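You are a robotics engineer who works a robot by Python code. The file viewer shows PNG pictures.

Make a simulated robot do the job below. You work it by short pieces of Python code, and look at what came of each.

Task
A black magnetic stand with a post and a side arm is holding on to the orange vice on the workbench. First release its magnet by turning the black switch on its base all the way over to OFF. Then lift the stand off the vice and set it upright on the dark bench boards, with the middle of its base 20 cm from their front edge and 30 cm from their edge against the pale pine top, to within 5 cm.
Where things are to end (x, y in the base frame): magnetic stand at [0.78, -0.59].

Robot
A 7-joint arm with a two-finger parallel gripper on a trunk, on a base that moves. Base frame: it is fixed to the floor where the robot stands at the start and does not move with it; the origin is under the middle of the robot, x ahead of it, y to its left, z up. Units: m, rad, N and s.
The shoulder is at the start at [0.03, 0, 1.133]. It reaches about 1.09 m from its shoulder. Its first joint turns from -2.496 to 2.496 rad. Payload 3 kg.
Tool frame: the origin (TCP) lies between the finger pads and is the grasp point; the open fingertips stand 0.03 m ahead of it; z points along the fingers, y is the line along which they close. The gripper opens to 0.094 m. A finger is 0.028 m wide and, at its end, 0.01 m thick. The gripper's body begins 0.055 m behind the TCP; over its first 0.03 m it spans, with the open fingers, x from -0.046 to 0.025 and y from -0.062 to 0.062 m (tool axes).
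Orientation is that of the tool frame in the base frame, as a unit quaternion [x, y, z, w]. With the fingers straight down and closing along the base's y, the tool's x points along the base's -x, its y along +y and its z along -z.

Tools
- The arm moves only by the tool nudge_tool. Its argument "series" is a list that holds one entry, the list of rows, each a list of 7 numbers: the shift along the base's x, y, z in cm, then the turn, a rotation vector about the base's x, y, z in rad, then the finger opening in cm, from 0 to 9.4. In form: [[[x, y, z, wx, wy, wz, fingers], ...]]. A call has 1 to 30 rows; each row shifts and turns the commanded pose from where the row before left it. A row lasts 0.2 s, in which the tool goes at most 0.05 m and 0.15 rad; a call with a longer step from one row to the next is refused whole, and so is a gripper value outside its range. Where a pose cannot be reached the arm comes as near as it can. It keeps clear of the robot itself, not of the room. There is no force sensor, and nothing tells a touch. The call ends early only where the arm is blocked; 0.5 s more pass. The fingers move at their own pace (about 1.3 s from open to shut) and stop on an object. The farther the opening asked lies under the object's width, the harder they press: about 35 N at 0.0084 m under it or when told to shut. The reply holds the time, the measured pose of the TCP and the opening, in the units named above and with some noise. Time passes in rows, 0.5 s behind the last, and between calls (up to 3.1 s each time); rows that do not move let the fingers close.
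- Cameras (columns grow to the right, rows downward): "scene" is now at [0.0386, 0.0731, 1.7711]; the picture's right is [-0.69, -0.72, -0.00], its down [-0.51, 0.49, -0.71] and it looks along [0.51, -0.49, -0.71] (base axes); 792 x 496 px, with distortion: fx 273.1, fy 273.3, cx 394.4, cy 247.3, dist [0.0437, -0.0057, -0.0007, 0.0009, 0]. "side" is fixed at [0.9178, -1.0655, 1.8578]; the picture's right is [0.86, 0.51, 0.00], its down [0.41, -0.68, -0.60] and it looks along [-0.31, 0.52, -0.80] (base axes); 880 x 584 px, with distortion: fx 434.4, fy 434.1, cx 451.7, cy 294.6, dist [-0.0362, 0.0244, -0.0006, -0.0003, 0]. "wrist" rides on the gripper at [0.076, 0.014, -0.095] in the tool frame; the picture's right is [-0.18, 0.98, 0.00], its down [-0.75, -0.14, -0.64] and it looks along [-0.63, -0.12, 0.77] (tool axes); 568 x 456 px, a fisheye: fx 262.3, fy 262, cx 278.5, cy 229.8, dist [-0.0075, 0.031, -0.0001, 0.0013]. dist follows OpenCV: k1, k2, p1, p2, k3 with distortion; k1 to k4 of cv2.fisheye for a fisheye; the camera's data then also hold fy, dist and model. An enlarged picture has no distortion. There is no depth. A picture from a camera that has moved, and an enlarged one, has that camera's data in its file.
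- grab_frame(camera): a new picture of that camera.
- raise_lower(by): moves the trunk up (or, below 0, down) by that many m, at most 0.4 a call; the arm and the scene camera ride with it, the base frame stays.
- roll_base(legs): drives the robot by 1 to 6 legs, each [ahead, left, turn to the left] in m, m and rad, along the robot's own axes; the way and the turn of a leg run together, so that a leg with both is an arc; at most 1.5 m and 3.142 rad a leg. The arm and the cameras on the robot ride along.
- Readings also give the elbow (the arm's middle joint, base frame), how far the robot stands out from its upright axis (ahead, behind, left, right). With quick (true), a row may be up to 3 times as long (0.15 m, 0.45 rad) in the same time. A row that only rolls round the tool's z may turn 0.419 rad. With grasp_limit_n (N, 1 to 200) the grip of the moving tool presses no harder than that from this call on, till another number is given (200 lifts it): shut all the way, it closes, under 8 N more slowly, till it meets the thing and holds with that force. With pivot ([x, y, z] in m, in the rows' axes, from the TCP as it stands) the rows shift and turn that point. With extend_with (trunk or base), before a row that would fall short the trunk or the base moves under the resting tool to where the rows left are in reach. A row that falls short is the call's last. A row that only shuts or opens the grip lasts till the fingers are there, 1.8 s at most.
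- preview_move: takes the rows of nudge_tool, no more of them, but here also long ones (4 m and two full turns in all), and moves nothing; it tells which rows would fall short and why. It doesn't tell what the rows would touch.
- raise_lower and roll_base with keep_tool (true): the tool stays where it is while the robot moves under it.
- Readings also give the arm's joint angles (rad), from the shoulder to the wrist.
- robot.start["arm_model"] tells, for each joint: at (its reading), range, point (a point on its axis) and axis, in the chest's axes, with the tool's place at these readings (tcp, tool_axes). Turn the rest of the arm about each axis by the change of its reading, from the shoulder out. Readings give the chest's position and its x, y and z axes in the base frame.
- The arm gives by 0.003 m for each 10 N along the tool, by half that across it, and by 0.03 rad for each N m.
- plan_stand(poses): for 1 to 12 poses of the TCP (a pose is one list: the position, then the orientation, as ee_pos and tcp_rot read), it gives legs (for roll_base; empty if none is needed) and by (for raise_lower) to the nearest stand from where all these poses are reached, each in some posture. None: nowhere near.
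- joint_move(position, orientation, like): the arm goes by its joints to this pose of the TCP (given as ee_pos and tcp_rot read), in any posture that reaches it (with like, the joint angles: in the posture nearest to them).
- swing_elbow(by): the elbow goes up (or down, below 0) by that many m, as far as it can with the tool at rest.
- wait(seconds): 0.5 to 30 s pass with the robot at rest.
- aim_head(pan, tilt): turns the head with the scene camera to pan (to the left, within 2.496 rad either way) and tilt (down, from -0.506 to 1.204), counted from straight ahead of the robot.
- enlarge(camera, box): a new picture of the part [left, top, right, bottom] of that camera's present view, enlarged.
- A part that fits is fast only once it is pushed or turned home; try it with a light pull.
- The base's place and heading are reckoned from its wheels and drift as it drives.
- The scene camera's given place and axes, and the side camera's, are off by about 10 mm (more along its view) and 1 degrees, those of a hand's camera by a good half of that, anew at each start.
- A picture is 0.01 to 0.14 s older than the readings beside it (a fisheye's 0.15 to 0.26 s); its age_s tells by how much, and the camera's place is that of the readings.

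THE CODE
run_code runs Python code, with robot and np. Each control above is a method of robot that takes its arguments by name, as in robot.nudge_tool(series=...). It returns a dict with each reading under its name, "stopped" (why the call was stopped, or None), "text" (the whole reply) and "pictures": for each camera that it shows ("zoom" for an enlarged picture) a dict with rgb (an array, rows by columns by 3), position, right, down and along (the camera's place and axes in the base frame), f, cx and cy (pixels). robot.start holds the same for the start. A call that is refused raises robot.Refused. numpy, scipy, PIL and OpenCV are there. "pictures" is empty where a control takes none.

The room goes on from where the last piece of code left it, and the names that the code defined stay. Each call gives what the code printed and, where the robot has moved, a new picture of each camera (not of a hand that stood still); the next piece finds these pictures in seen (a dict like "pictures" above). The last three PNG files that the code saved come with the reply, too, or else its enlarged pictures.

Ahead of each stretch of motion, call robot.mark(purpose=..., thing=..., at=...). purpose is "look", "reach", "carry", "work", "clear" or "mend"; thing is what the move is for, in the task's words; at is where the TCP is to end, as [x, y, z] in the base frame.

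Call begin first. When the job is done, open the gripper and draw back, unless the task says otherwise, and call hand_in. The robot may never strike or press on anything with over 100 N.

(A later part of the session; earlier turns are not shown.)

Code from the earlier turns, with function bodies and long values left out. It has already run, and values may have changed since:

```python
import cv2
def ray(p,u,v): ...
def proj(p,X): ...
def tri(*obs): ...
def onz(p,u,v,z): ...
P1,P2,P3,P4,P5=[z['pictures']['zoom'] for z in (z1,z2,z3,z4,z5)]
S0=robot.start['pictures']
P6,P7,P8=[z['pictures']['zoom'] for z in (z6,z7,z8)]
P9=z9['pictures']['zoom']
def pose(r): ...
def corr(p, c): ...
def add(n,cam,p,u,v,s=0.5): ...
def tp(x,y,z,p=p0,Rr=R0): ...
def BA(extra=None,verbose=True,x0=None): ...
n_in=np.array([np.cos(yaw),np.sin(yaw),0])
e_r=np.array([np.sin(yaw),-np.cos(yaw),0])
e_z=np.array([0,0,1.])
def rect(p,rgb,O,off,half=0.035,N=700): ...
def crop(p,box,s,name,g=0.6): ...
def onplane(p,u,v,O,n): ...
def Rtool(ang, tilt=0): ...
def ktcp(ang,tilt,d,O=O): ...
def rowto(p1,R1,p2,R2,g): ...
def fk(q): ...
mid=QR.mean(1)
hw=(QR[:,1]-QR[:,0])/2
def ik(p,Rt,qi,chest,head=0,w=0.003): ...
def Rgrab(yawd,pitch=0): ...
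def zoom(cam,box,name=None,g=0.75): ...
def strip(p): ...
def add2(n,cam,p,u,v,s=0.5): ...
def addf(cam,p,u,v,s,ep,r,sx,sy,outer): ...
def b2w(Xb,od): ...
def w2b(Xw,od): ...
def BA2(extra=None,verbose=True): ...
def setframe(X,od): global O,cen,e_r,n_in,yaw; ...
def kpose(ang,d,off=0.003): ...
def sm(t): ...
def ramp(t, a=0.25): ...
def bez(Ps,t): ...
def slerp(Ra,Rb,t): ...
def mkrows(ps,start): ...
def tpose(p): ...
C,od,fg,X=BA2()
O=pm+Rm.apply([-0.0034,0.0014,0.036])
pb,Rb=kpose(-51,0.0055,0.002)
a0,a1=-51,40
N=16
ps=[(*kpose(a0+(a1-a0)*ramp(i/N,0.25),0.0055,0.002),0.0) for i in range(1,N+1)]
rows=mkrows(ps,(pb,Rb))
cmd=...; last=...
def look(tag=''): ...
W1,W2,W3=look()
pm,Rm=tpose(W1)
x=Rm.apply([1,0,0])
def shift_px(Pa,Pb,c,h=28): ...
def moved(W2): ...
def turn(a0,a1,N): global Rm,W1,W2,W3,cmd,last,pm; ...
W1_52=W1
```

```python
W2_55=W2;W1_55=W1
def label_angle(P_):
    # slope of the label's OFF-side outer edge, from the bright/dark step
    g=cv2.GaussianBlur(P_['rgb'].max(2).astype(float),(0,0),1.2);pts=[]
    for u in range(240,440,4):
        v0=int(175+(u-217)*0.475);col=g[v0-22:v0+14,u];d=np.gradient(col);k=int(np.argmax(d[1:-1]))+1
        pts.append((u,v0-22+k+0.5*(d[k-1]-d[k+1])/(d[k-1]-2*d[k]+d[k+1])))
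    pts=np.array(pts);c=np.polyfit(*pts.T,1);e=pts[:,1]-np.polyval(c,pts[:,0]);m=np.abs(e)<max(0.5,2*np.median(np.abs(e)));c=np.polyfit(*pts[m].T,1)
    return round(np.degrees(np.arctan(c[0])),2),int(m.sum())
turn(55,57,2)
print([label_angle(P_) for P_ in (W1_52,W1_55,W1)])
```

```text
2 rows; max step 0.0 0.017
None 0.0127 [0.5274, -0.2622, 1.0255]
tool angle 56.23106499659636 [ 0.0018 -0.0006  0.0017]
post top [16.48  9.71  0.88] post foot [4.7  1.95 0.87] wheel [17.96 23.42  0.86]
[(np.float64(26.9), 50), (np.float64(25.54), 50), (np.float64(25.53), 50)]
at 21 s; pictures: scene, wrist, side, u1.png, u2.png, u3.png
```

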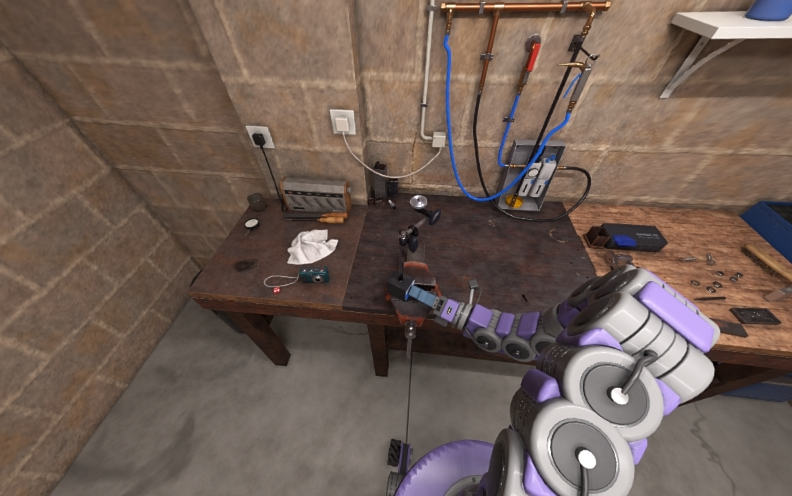

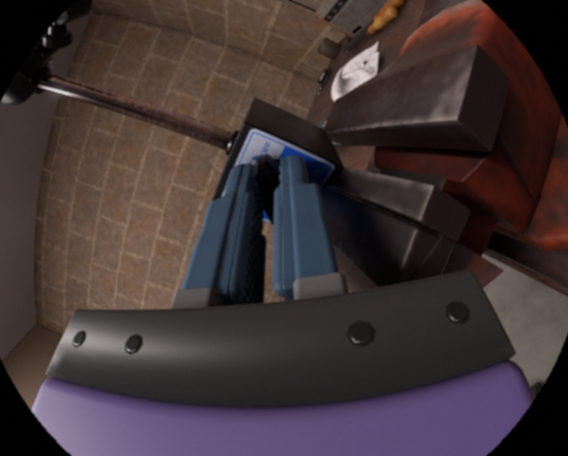

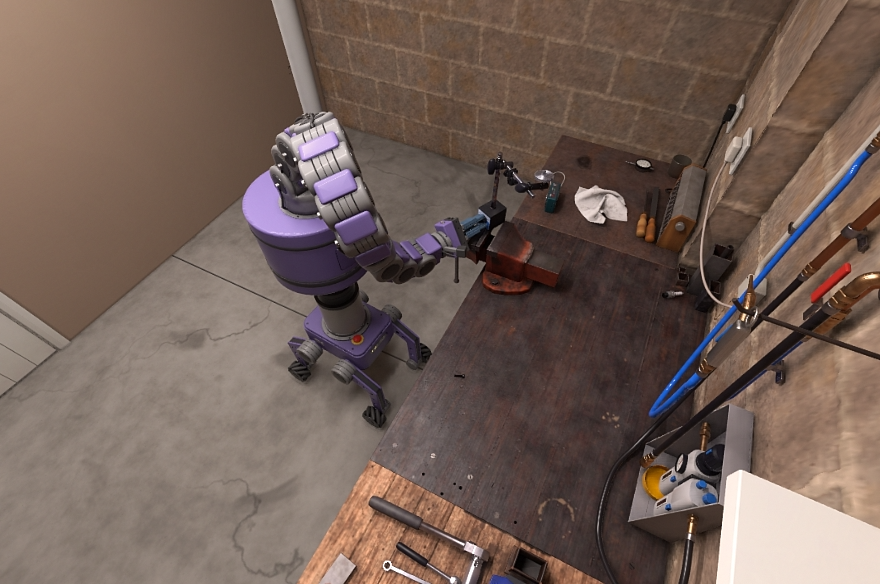

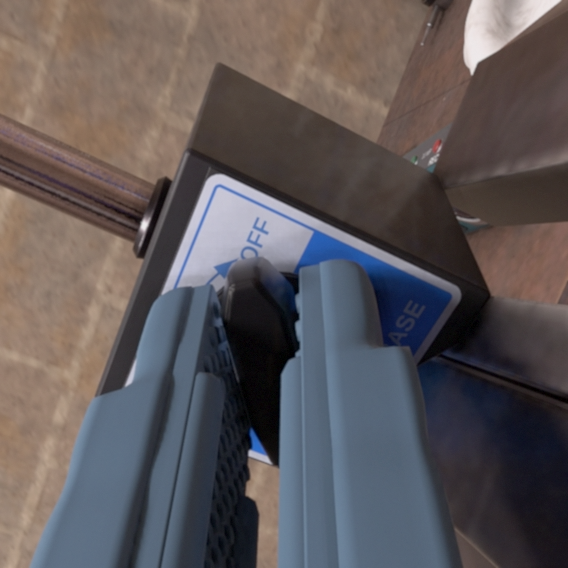

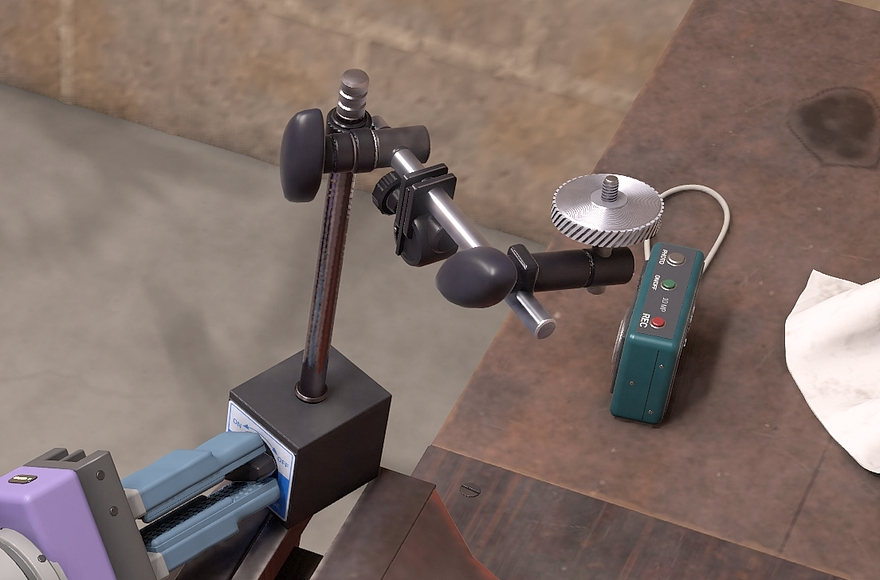

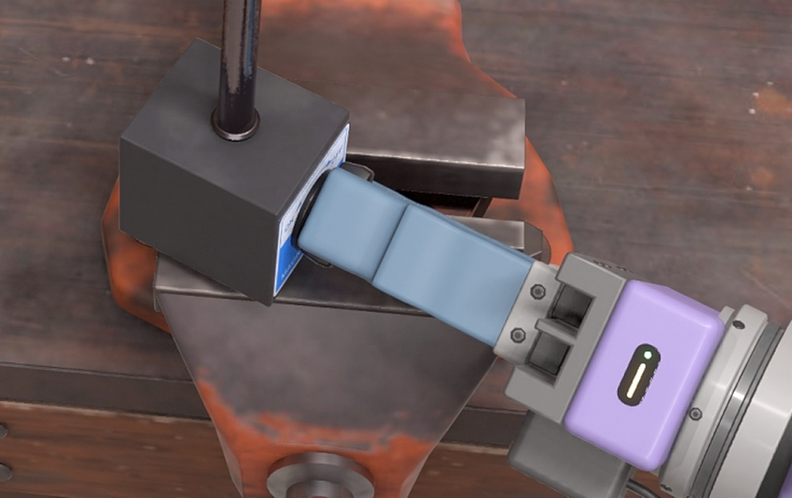

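```python
ps=[(*kpose(57+(53.7-57)*sm(i/3),0.0055,0.002),0.0) for i in range(1,4)]
rows=mkrows(ps,kpose(57,0.0055,0.002))+[[0,0,0,0,0,0,0.0],[0,0,0,0,0,0,2.0]]
robot.mark(purpose='clear',thing='black switch on the magnetic stand',at=[float(v) for v in ps[-1][0]])
last=robot.nudge_tool(series=[rows]);cmd=ps[-1][:2];print(last['text'])
W1,W2,W3=look();pm,Rm=tpose(W1);x=Rm.apply([1,0,0]);print('tool angle',np.degrees(np.arctan2(x@e_r,x@e_z)),pm-cmd[0]);moved(W2);print(label_angle(W1))
```

```text
3 rows; max step 0.01 0.028
t: 21.9
ee_pos: [0.5259, -0.261, 1.0251]
tcp_rot: [0.7, 0.096, 0.337, -0.622]
gripper_width: 0.0205
joint angles: [0.218, 0.36, 0.269, 0.56, 1.286, 0.422, 0.784]
elbow: [0.4305, -0.5908, 1.2292]
joints allow a turn about the tool's z of: [2.094, -4.014]
trunk travel left (down, up): [-0.14, 0.25]
robot x, y, heading: [0.0491, -0.4193, 0.007]
stands out: [0.523, 0.276, 0.263, 0.263]
chest position: [0.0544, -0.4199, 1.1323]
chest axes: [[1.0, 0.0044, -0.0023], [-0.0044, 1.0, 0.0], [0.0023, 0.0, 1.0]]
head pan, tilt: [0.15, 0.85]
tool angle 53.691782371742484 [-0.0013 -0.0006  0.0005]
post top [-0.06  0.2   0.94] post foot [-0.04  0.02  0.98] wheel [0.59 1.01 0.95]
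(np.float64(25.63), 50)
at 22 s; pictures: scene, wrist, side, u1.png, u2.png, u3.png
```

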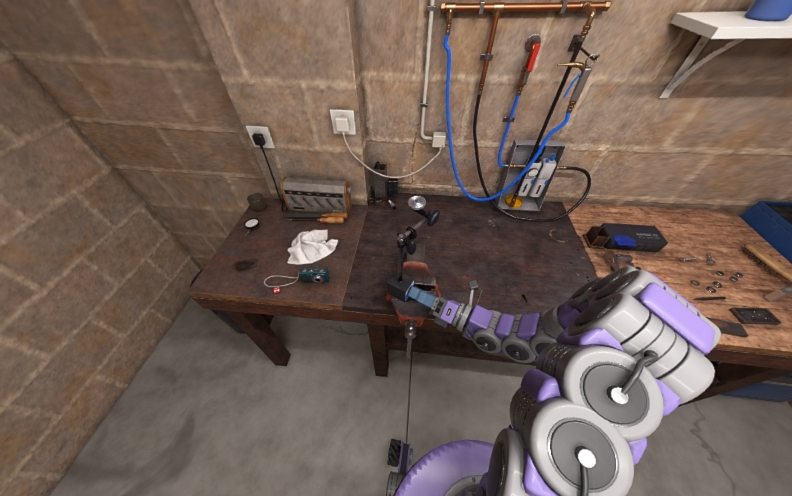

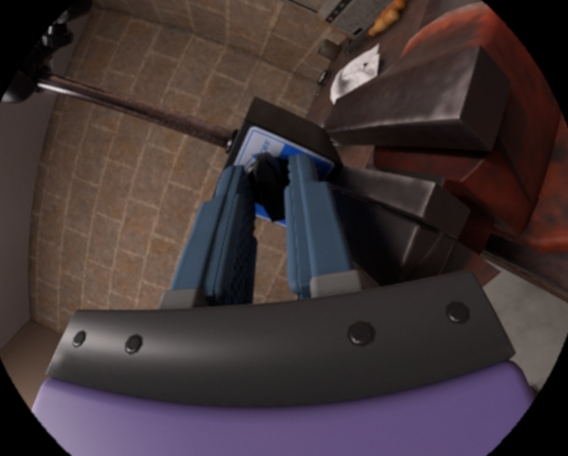

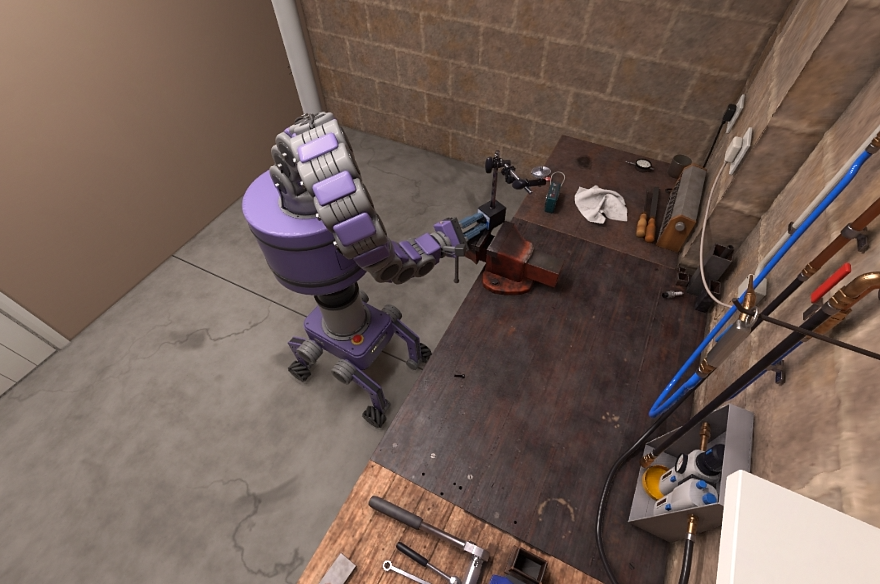

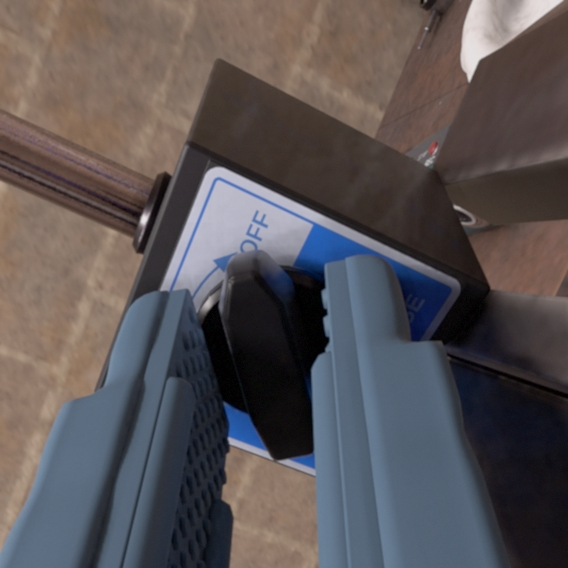

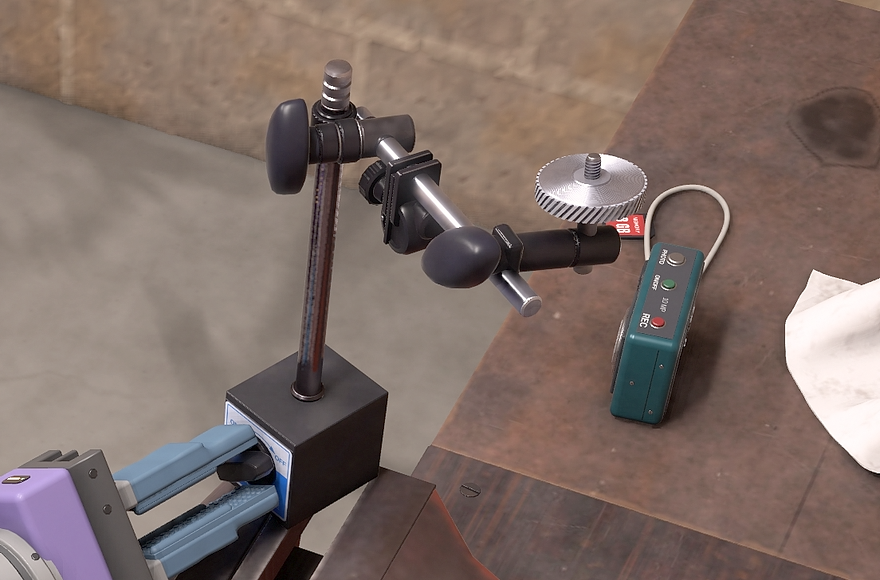

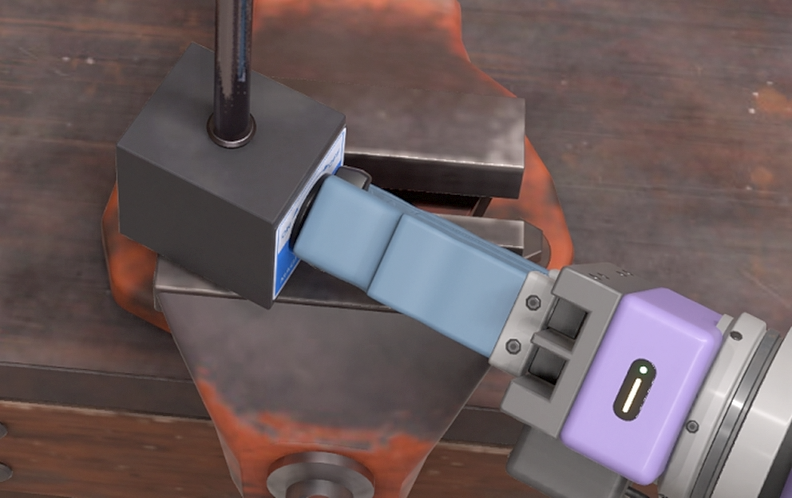

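```python
post=O+0.030*n_in
pa,Ra=cmd;pb=np.r_[post[:2],1.115];Rb=Rtool(0,0)
ctrl=[pa,pa-0.06*n_in,pa-0.05*n_in+[0,0,0.06],pb-0.10*n_in+[0,0,0.003],pb]
N=18;ps=[]
for i in range(1,N+1):
    t=ramp(i/N,0.22);p=bez(ctrl,t);k=ramp((t-0.16)/0.66,0.2)
    ps.append((p,slerp(Ra,Rb,k),2.0+2.4*sm((t-0.3)/0.4)))
rows=mkrows(ps,(pa,Ra))
for p,Rt,g in ps:
    c=np.array([p+Rt.apply([sx*.014,sy*(g/200+th),z]) for sx in (-1,1) for sy in (-1,1) for th,z in ((.01,.03),(.016,.005))])
    x=Rt.apply([1,0,0]);print('tip d %.3f z %.3f low %.3f roll %.0f g %.1f'%(-(p-O)@n_in-0.03,p[2],c[:,2].min(),np.degrees(np.arctan2(x@e_r,x@e_z)),g))
print(robot.preview_move(series=[rows])['text'])
```

```text
18 rows; max step 1.88 0.126
tip d 0.008 z 1.025 low 0.996 roll 54 g 2.0
tip d 0.014 z 1.025 low 0.996 roll 54 g 2.0
tip d 0.022 z 1.027 low 0.998 roll 54 g 2.0
tip d 0.032 z 1.031 low 1.002 roll 54 g 2.0
tip d 0.040 z 1.038 low 1.009 roll 53 g 2.0
tip d 0.045 z 1.047 low 1.018 roll 48 g 2.0
tip d 0.047 z 1.056 low 1.028 roll 40 g 2.1
tip d 0.047 z 1.066 low 1.039 roll 33 g 2.6
tip d 0.044 z 1.076 low 1.050 roll 26 g 3.2
tip d 0.038 z 1.086 low 1.061 roll 19 g 3.8
tip d 0.030 z 1.095 low 1.074 roll 11 g 4.3
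tip d 0.019 z 1.102 low 1.085 roll 4 g 4.4
tip d 0.005 z 1.108 low 1.094 roll 0 g 4.4
tip d -0.012 z 1.112 low 1.098 roll 0 g 4.4
tip d -0.031 z 1.115 low 1.101 roll 0 g 4.4
tip d -0.046 z 1.115 low 1.101 roll 0 g 4.4
tip d -0.056 z 1.115 low 1.101 roll 0 g 4.4
tip d -0.060 z 1.115 low 1.101 roll 0 g 4.4
every row is in reach
at 22 s; pictures: scene, wrist, side
```

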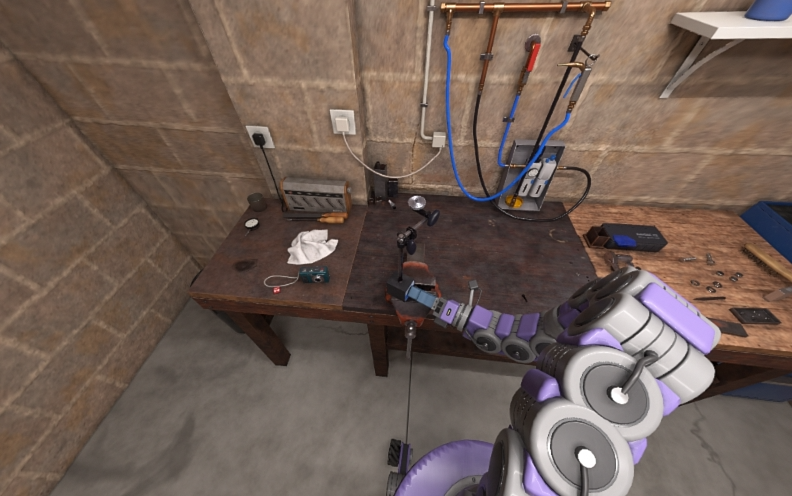

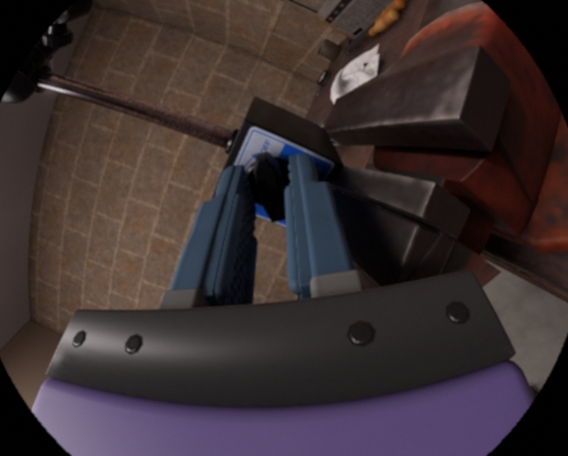

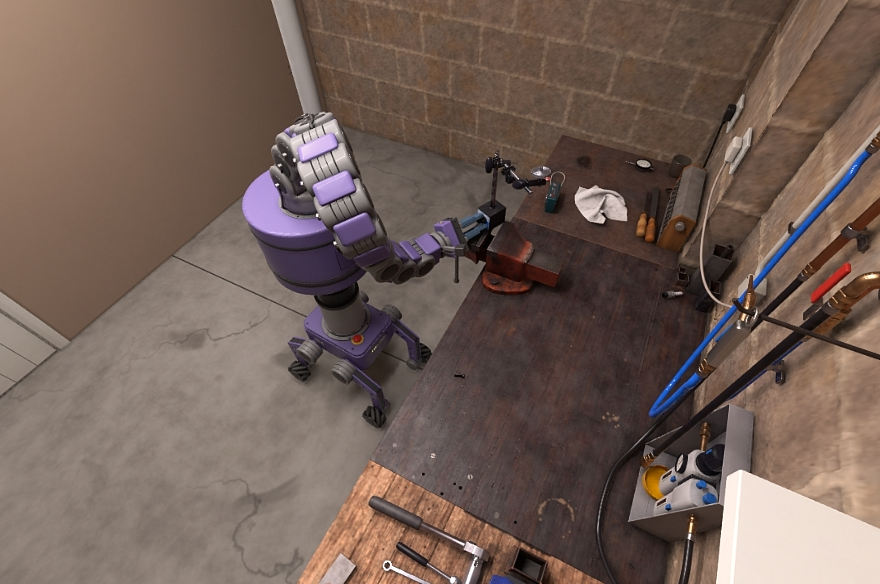

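```python
robot.mark(purpose='reach',thing='magnetic stand',at=[float(v) for v in pb])
last=robot.nudge_tool(series=[rows]);cmd=(pb,Rb);print(last['text'])
G1=zoom('wrist',[150,100,400,350],'u1.png')
G2=zoom('side',[470,140,560,240],'u2.png')
G3=zoom('scene',[370,215,470,315],'u3.png')
pm,Rm=tpose(G1);print(pm-pb,(Rm*Rb.inv()).as_rotvec());moved(G2)
print(proj(corr(G1,C['wrist']),np.array([[*post[:2],z] for z in (1.052,1.08,1.115,1.15)])))
```

```text
t: 26.0
ee_pos: [0.5476, -0.1994, 1.1162]
tcp_rot: [0.581, 0.403, 0.581, -0.403]
gripper_width: 0.044
joint angles: [-0.007, 0.279, 0.485, 0.574, 1.19, 0.314, 0.01]
elbow: [0.4046, -0.5647, 1.2787]
joints allow a turn about the tool's z of: [2.967, -3.142]
trunk travel left (down, up): [-0.14, 0.25]
robot x, y, heading: [0.0491, -0.4193, 0.007]
stands out: [0.538, 0.276, 0.263, 0.263]
chest position: [0.0544, -0.4203, 1.1422]
chest axes: [[1.0, 0.0045, -0.0022], [-0.0045, 1.0, -0.0001], [0.0022, 0.0001, 1.0]]
head pan, tilt: [0.15, 0.85]
[ 0.0012 -0.0014  0.0015] [ 0.0009 -0.0008 -0.0052]
post top [-0.06  0.2   0.94] post foot [-269.68 -138.28    0.54] wheel [0.57 1.02 0.94]
[[317.7682 454.0815]
 [301.0081 394.3992]
 [272.0716 291.3571]
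 [227.5854 132.9426]]
at 26 s; pictures: scene, wrist, side, u1.png, u2.png, u3.png
```

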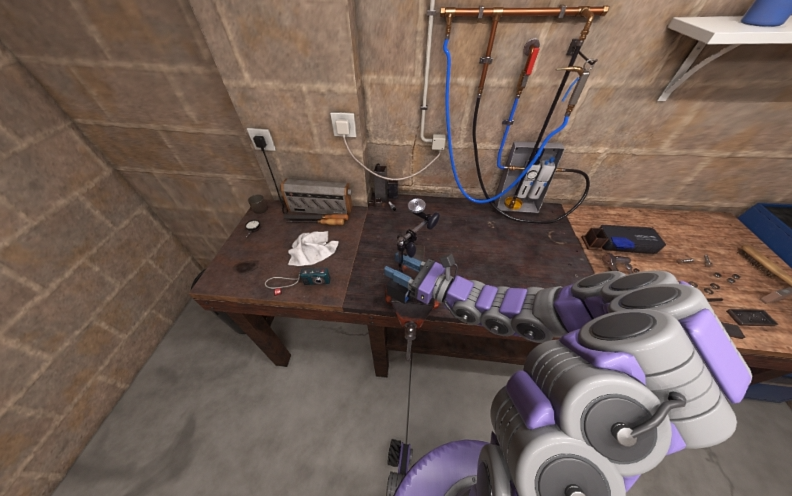

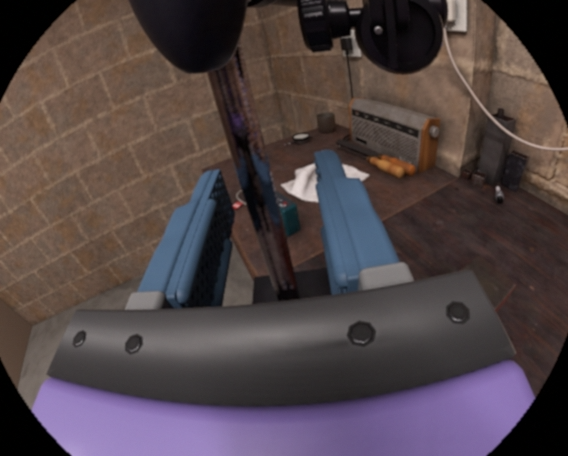

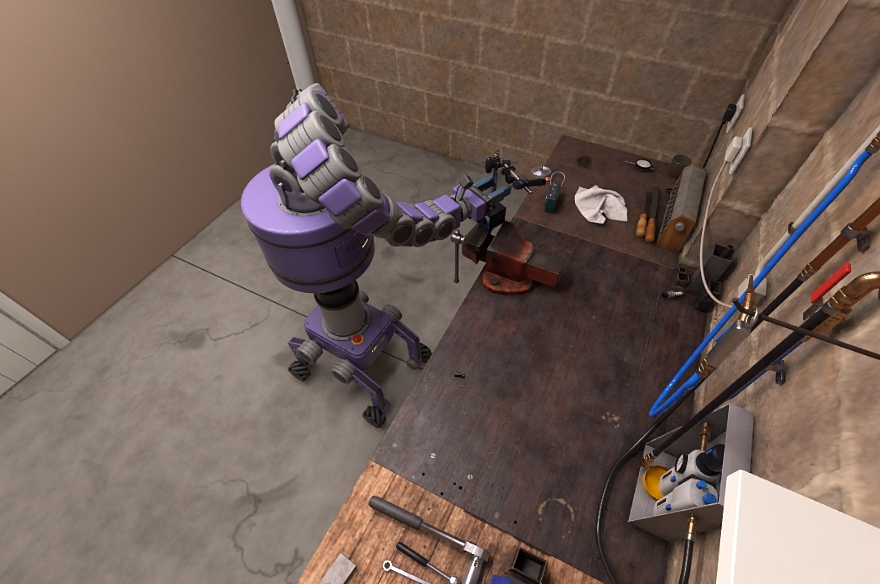

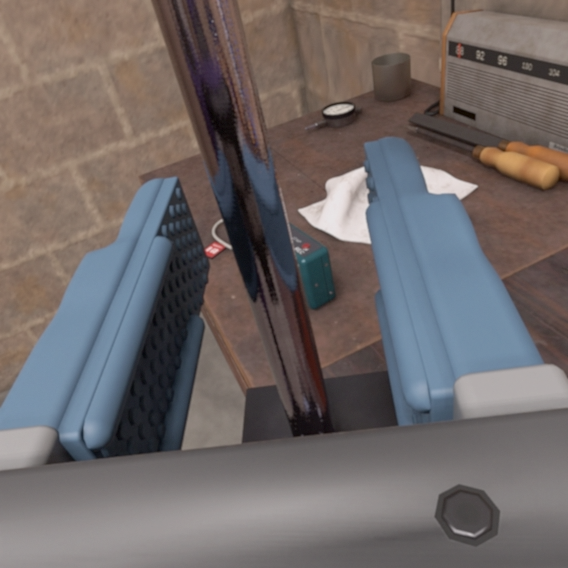

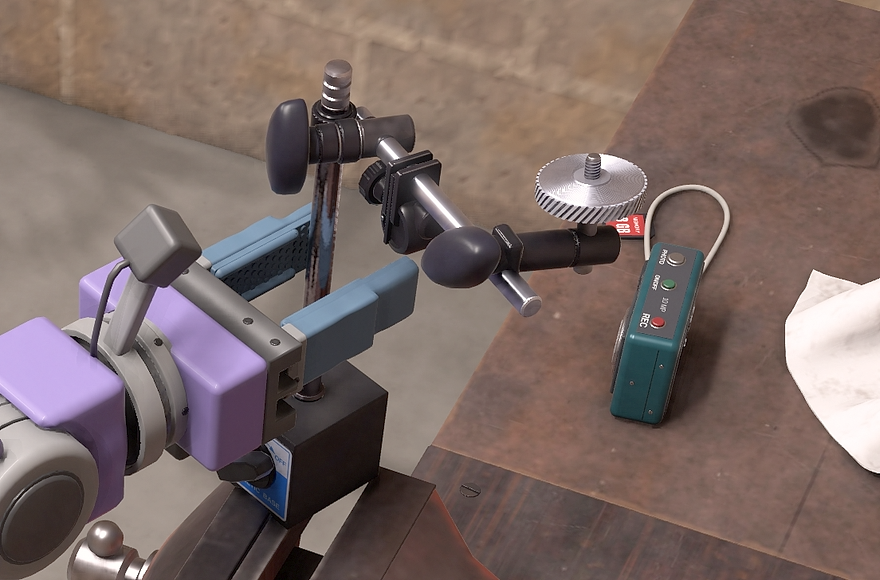

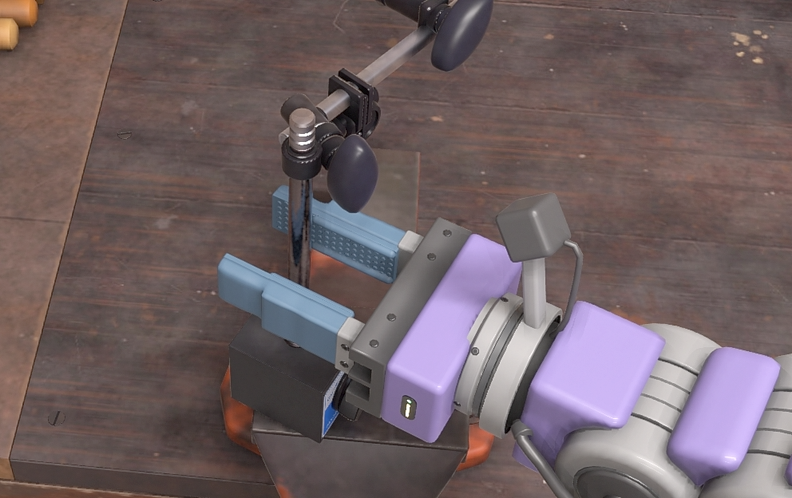

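```python
d=-0.07*e_r
robot.mark(purpose='reach',thing='magnetic stand',at=[float(v) for v in pb])
last=robot.nudge_tool(series=[[[float(d[0]),float(d[1]),0,0,0,0,3.0],[0,0,0,0,0,0,0.0]]]);print(last['gripper_width'],last['ee_pos'])
pg=pb+d/100;zgrab=last['ee_pos'][2]
Gc=zoom('wrist',[150,100,400,350]);Gs=zoom('side',[470,140,560,240]);moved(Gs);pgrab=tpose(Gc)[0]
if 0.007<last['gripper_width']<0.016:
    N=6;ps=[(pg+[0,0,0.04*sm(i/N)],Rb,0.0) for i in range(1,N+1)]
    rows=mkrows(ps,(pg,Rb))
    robot.mark(purpose='carry',thing='magnetic stand',at=[float(v) for v in ps[-1][0]])
    last=robot.nudge_tool(series=[rows]);cmd=ps[-1][:2];print(last['text'])
H1=zoom('wrist',[150,100,400,350],'u1.png')
H2=zoom('side',[470,130,560,230],'u2.png')
H3=zoom('scene',[370,200,470,300],'u3.png')
pm,Rm=tpose(H1);print(pgrab,pm-cmd[0],(Rm*Rb.inv()).as_rotvec())
```

```text
0.0161 [0.5472, -0.1994, 1.1148]
post top [1.19 0.9  0.96] post foot [0.07 0.04 0.64] wheel [1.57 2.2  0.93]
[ 0.546  -0.1985  1.1153] [-0.0004 -0.0005  0.0003] [ 0.0006  0.0027 -0.0029]
at 27 s; pictures: scene, wrist, side, u1.png, u2.png, u3.png
```

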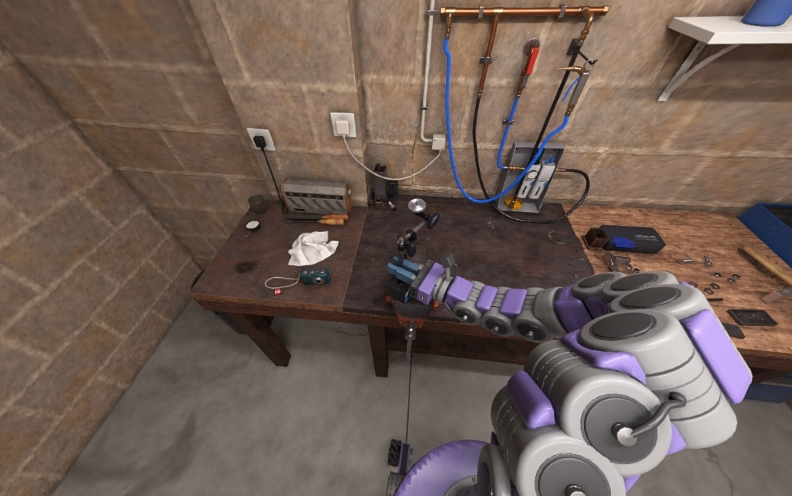

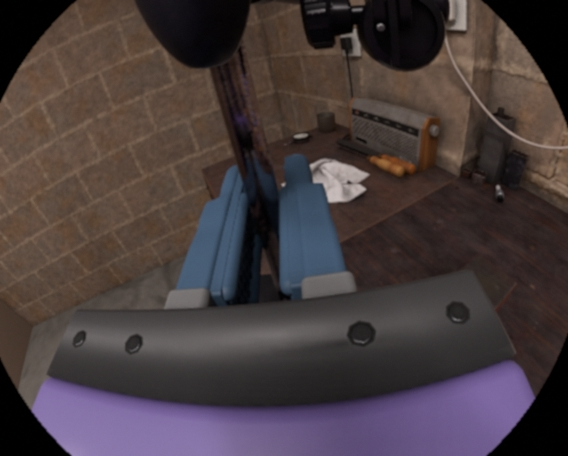

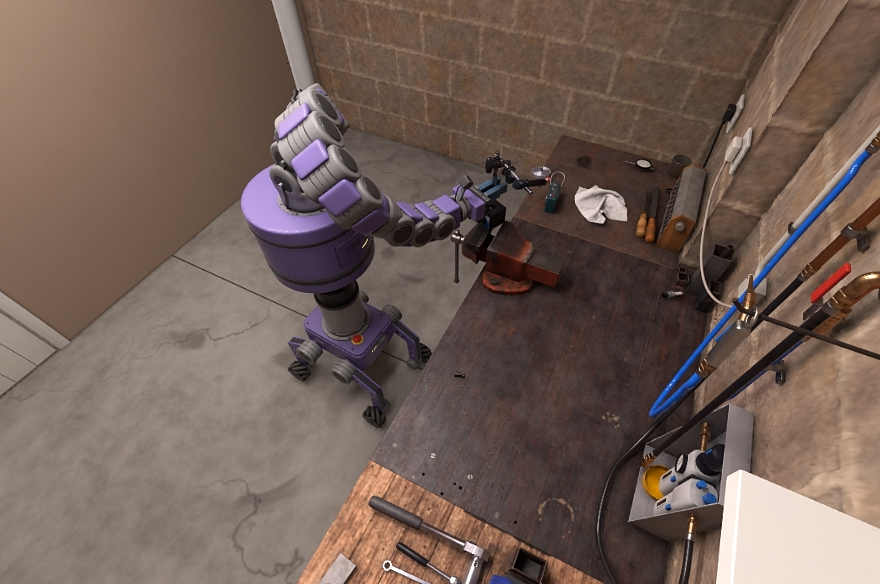

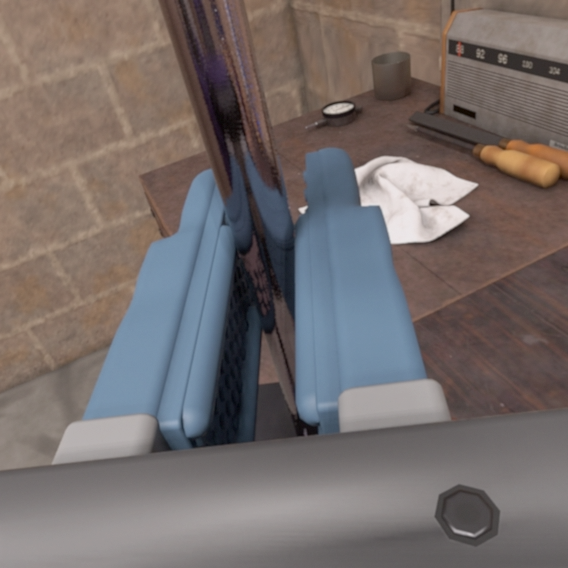

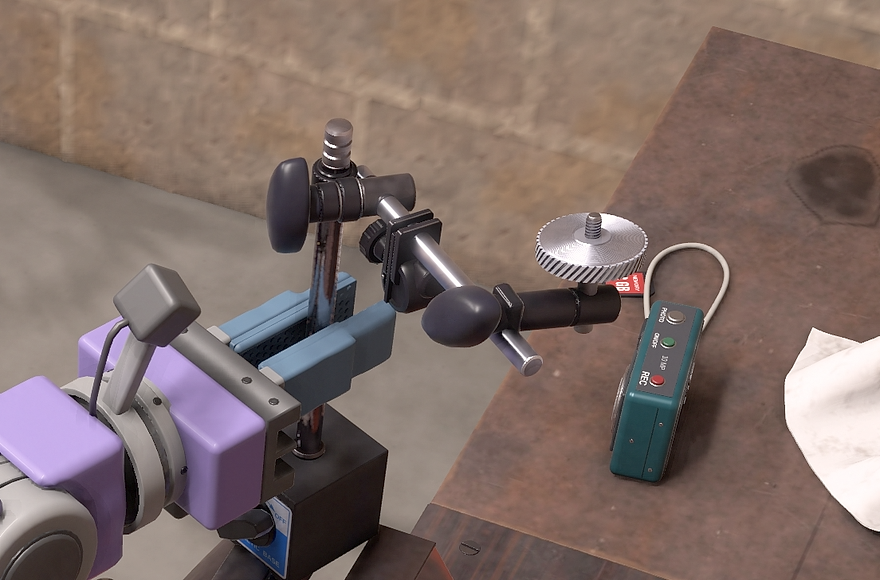

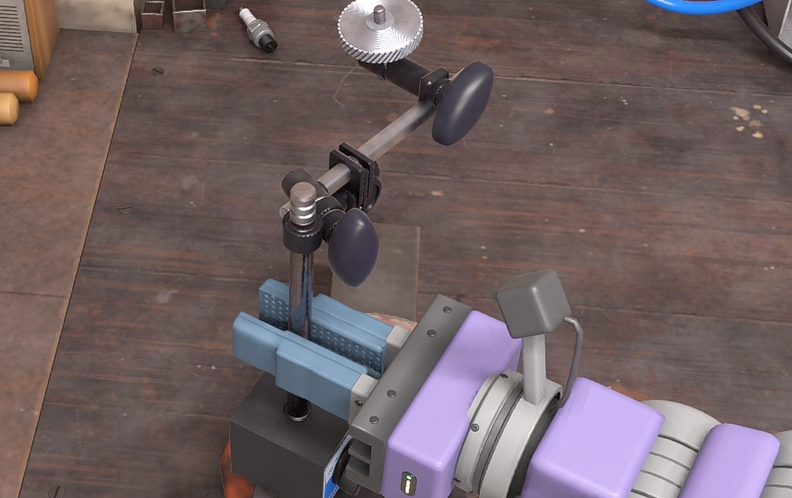

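```python
N=6;ps=[(pg+[0,0,0.04*sm(i/N)],Rb,0.0) for i in range(1,N+1)]
rows=mkrows(ps,(pg,Rb))
robot.mark(purpose='carry',thing='magnetic stand',at=[float(v) for v in ps[-1][0]])
last=robot.nudge_tool(series=[rows]);cmd=ps[-1][:2];print(last['text'])
J1=zoom('wrist',[150,100,400,350],'u1.png')
J2=zoom('side',[470,130,560,230],'u2.png')
J3=zoom('scene',[370,200,470,300],'u3.png')
pm,Rm=tpose(J1);print(pgrab,pm-cmd[0],(Rm*Rb.inv()).as_rotvec())
```

```text
6 rows; max step 0.96 0.0
t: 29.6
ee_pos: [0.5474, -0.1991, 1.1562]
tcp_rot: [0.583, 0.402, 0.58, -0.402]
gripper_width: 0.0161
joint angles: [0.019, 0.239, 0.478, 0.586, 1.199, 0.295, 0.086]
elbow: [0.3919, -0.5661, 1.3148]
joints allow a turn about the tool's z of: [2.967, -3.142]
trunk travel left (down, up): [-0.149, 0.241]
robot x, y, heading: [0.0491, -0.4193, 0.007]
stands out: [0.524, 0.276, 0.263, 0.263]
chest position: [0.0561, -0.4188, 1.1405]
chest axes: [[1.0, 0.0045, -0.0034], [-0.0045, 1.0, -0.0008], [0.0034, 0.0008, 1.0]]
head pan, tilt: [0.15, 0.85]
[ 0.546  -0.1985  1.1153] [-0.0001 -0.0014  0.0007] [-0.0017  0.002  -0.001 ]
at 30 s; pictures: scene, wrist, side, u1.png, u2.png, u3.png
```

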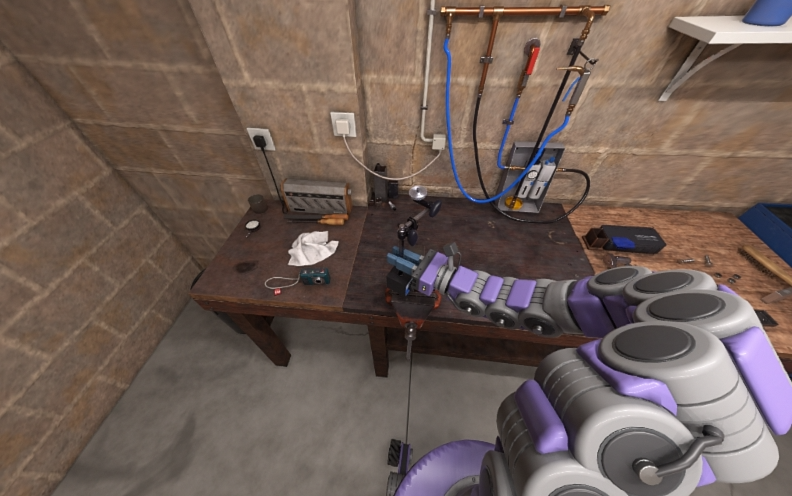

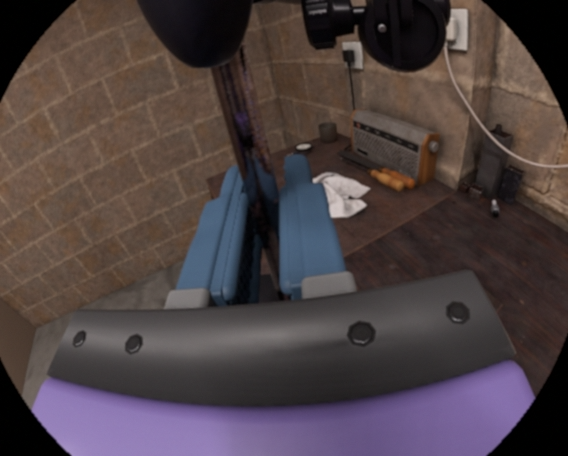

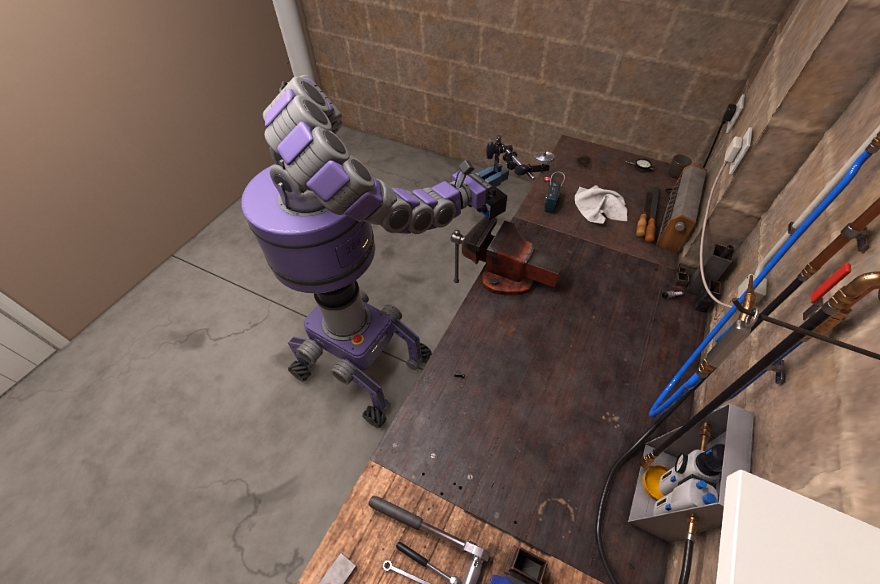

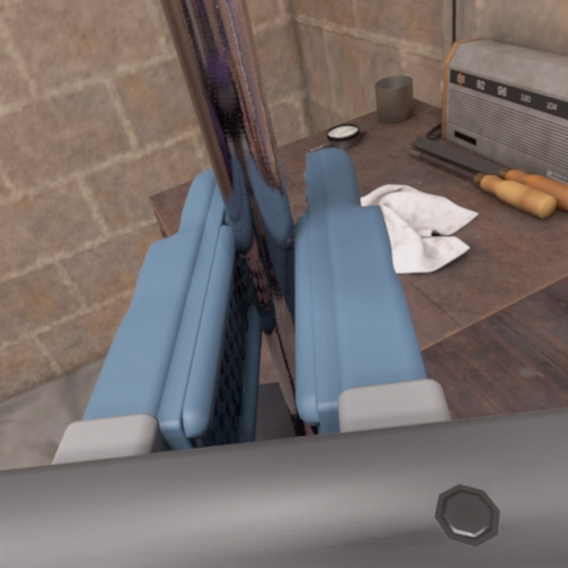

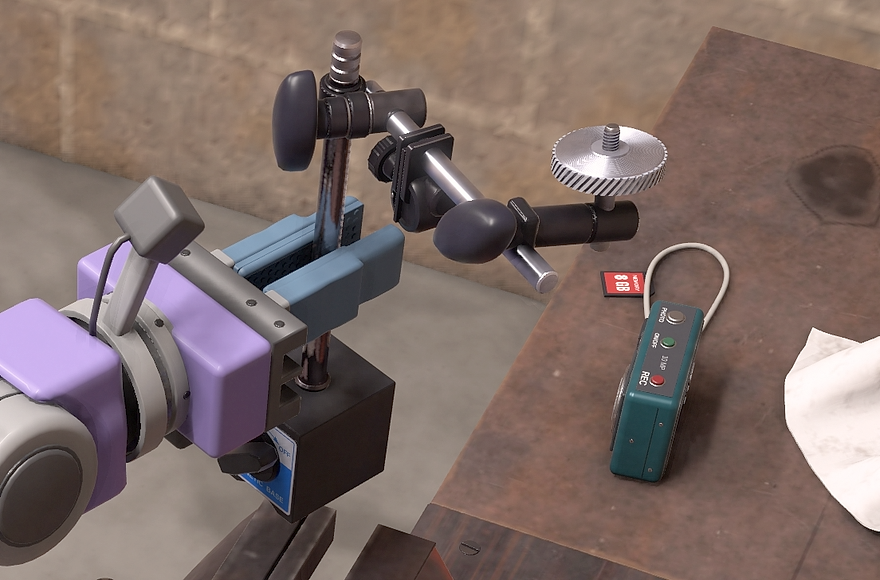

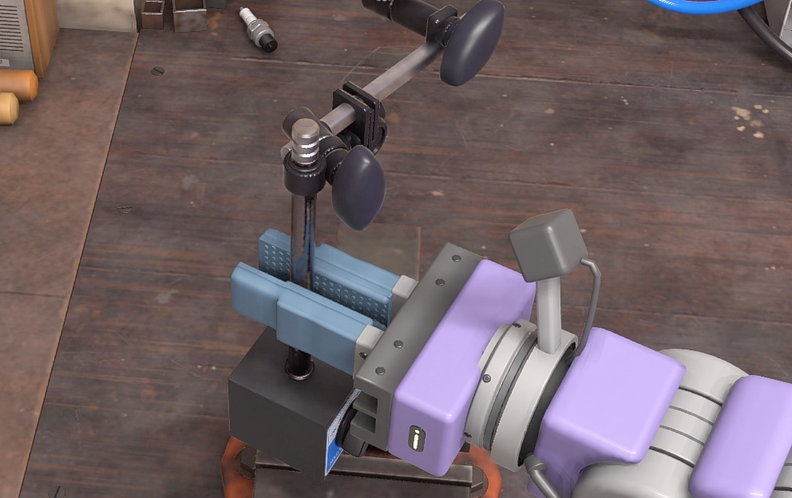

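```python
zb=np.mean([X[n][2] for n in ('s1','s2','s3','h1','h2','s4','h3','sx','corner')]);zj=np.mean([X[n][2] for n in ('A2','B2','C2','D2')]);print(zb,zj)
cs=lambda p:corr(p,C['side'])
c0=onz(cs(P6),179,293,zb);c1=onz(cs(P9),568,120,zb);c2=onz(cs(P6),697,571,zb);c3=onz(cs(P6),350,0,zb)
ef=(c1-c0)/np.linalg.norm(c1-c0);ep=(c2-c0)/np.linalg.norm(c2-c0);print(c0,c1,ef,ep,(c3-c0)/np.linalg.norm(c3-c0))
nin=np.array([ef[1],-ef[0],0])
Tw=c0+0.3*ef+0.2*nin;print('target from edges',Tw)
print('blue hose',tri((cs(S0['side']),652,413),(corr(S0['scene'],C['scene']),328,208)),'black hose',onz(cs(S0['side']),603,500,zb+0.01))
Tb=w2b((Tw+[0.78,-0.59,zb])/2,od);print(Tb)
zplace=pgrab[2]+zb-zj;print(zplace)
pa,Ra=cmd;pb=np.r_[Tb[:2],zplace+0.015];Rb=Rgrab(15)
ctrl=[pa,pa+[0.03,-0.16,0.02],pb+[-0.06,0.06,0.21],pb+[0,0,0.11],pb]
N=26;ps=[]
for i in range(1,N+1):
    t=ramp(i/N,0.3);ps.append((bez(ctrl,t),slerp(Ra,Rb,sm(t/0.85)),0.0))
rows=mkrows(ps,(pa,Ra))
q=np.array(last['joint angles']);ch=np.array(last['chest position'])
for p,Rt,g in ps[::2]+ps[-1:]:
    q,e=ik(p,Rt,q,ch);pt=fk(q)[2]+ch;print(p,np.round((q-mid)/hw,2),round(e,4),pt[3].round(2),pt[5].round(2))
back=rowto(pb,Rb,pb-[0,0,0.02],Rb,0)
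print(robot.preview_move(series=[rows+[back]])['text'])
```

```text
0.8629165654811141 0.9967852728525132
[ 0.614  -0.9032  0.8629] [ 0.5423 -0.024   0.8629] [-0.0813  0.9967  0.    ] [0.9968 0.08   0.    ] [-0.0861  0.9963  0.    ]
target from edges [ 0.789  -0.5879  0.8629]
blue hose (array([ 1.1407, -0.4676,  0.8917]), [0.0229, 0.0229]) black hose [ 1.0907 -0.7211  0.8729]
[ 0.7842 -0.5701  0.8629]
0.9814371311497617
26 rows; max step 3.58 0.092
[ 0.5462 -0.2     1.1553] [-0.04  0.42  0.63  0.79  0.48  0.56 -0.03] 0.0 [ 0.43 -0.55  1.33] [ 0.48 -0.38  1.16]
[ 0.5503 -0.218   1.1576] [-0.01  0.41  0.59  0.78  0.47  0.57 -0.02] 0.0 [ 0.43 -0.56  1.33] [ 0.48 -0.4   1.16]
[ 0.5613 -0.2535  1.1622] [0.02 0.4  0.58 0.75 0.45 0.58 0.01] 0.0 [ 0.42 -0.59  1.34] [ 0.49 -0.43  1.16]
[ 0.5836 -0.3052  1.1681] [0.06 0.39 0.56 0.71 0.44 0.59 0.05] 0.0 [ 0.4  -0.61  1.35] [ 0.5  -0.48  1.17]
[ 0.6185 -0.3667  1.1719] [0.09 0.38 0.55 0.67 0.45 0.6  0.07] 0.0 [ 0.39 -0.64  1.35] [ 0.51 -0.53  1.17]
[ 0.6571 -0.423   1.1688] [0.11 0.39 0.55 0.63 0.5  0.6  0.07] 0.0 [ 0.38 -0.65  1.35] [ 0.52 -0.56  1.17]
[ 0.6947 -0.4712  1.1572] [0.11 0.41 0.55 0.6  0.56 0.59 0.06] 0.0 [ 0.38 -0.65  1.34] [ 0.54 -0.58  1.16]
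[ 0.7281 -0.5103  1.1362] [0.09 0.45 0.55 0.55 0.62 0.59 0.05] 0.0 [ 0.39 -0.64  1.32] [ 0.55 -0.59  1.14]
[ 0.7549 -0.5397  1.106 ] [0.07 0.51 0.56 0.48 0.67 0.59 0.06] 0.0 [ 0.41 -0.62  1.29] [ 0.57 -0.6   1.11]
[ 0.7731 -0.5588  1.0683] [0.05 0.58 0.55 0.38 0.7  0.6  0.09] 0.0 [ 0.42 -0.6   1.25] [ 0.58 -0.61  1.07]
[ 0.7814 -0.5672  1.0344] [0.04 0.66 0.52 0.27 0.72 0.6  0.13] 0.0 [ 0.42 -0.59  1.21] [ 0.59 -0.62  1.03]
[ 0.7839 -0.5697  1.0103] [0.04 0.72 0.48 0.2  0.73 0.6  0.15] 0.0 [ 0.42 -0.58  1.18] [ 0.6  -0.62  1.01]
[ 0.7842 -0.5701  0.998 ] [0.05 0.75 0.44 0.17 0.74 0.6  0.16] 0.0 [ 0.42 -0.58  1.16] [ 0.6  -0.62  1.  ]
[ 0.7842 -0.5701  0.9964] [0.05 0.75 0.43 0.17 0.74 0.6  0.16] 0.0 [ 0.42 -0.58  1.16] [ 0.6  -0.62  1.  ]
every row is in reach
at 30 s; pictures: scene, wrist, side
```

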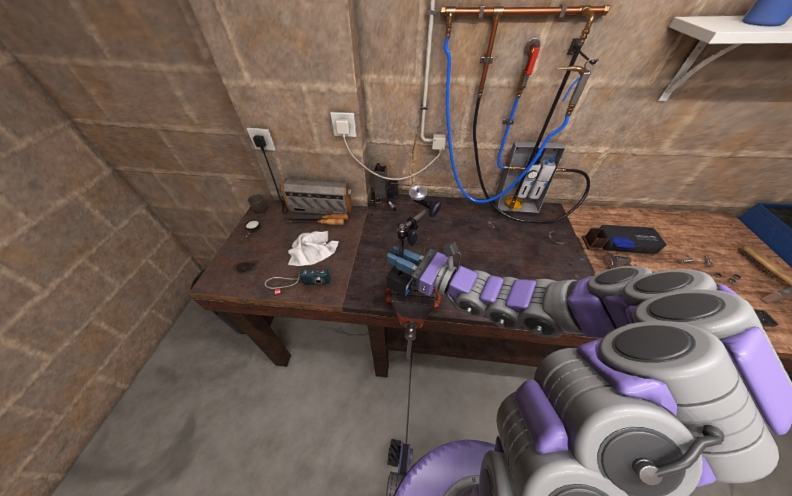

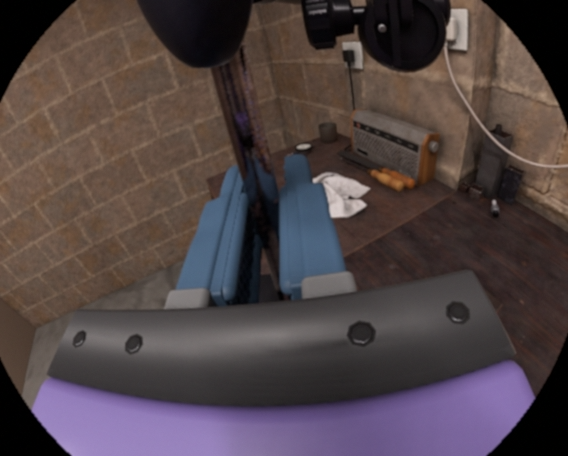

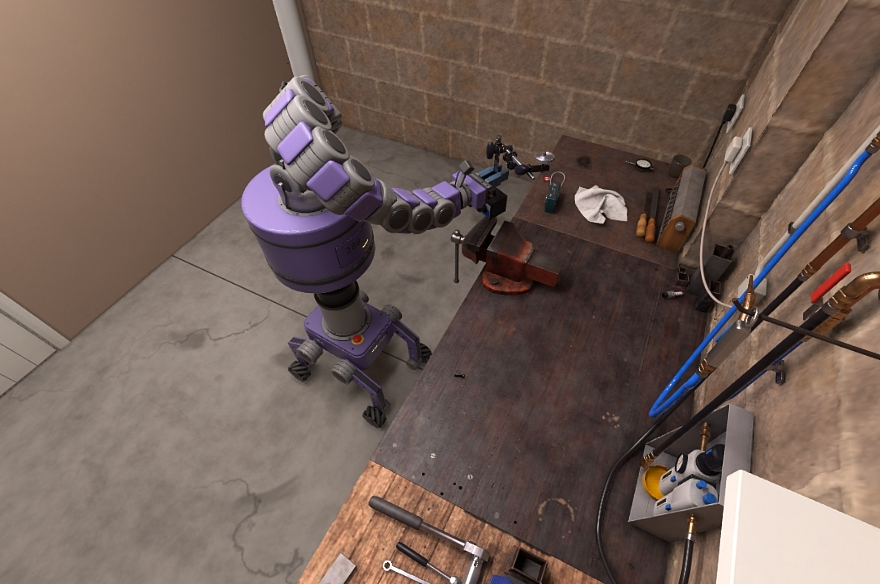

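```python
robot.mark(purpose='carry',thing='magnetic stand',at=[float(v) for v in pb])
last=robot.nudge_tool(series=[rows]);cmd=(pb,Rb);print(last['text'])
K1=zoom('wrist',[150,100,400,350],'u1.png')
uv=proj(cs(S0['side']),b2w(pb-[0,0,0.07],od))[0];print(uv)
bs=[int(uv[0]-60),int(uv[1]-50),int(uv[0]+60),int(uv[1]+50)]
K2=zoom('side',bs,'u2.png')
sc=robot.grab_frame(camera='scene')['pictures']['scene'];uv=proj(corr(sc,C['scene']),pb-[0,0,0.03])[0];print(uv)
bc=[int(uv[0]-60),int(uv[1]-45),int(uv[0]+60),int(uv[1]+45)]
K3=zoom('scene',bc,'u3.png')
pm,Rm=tpose(K1);print(pm,pm-cmd[0],(Rm*Rb.inv()).as_rotvec())
```

```text
t: 35.8
ee_pos: [0.7861, -0.5717, 0.9972]
tcp_rot: [0.701, 0.093, 0.701, -0.093]
gripper_width: 0.0161
joint angles: [-0.04, 0.424, 0.515, 0.36, 1.843, 0.414, 0.199]
elbow: [0.4333, -0.6211, 1.1971]
joints allow a turn about the tool's z of: [2.793, -3.316]
trunk travel left (down, up): [-0.149, 0.241]
robot x, y, heading: [0.0491, -0.4192, 0.007]
stands out: [0.767, 0.275, 0.263, 0.284]
chest position: [0.0566, -0.4216, 1.1399]
chest axes: [[1.0, 0.0045, -0.0047], [-0.0045, 1.0, 0.0015], [0.0047, -0.0015, 1.0]]
head pan, tilt: [0.15, 0.85]
[504.0884 373.0981]
[519.8335 256.4798]
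[ 0.7858 -0.5714  0.9972] [ 0.0015 -0.0013  0.0008] [ 0.0007  0.0005 -0.0014]
at 36 s; pictures: scene, wrist, side, u1.png, u2.png, u3.png
```

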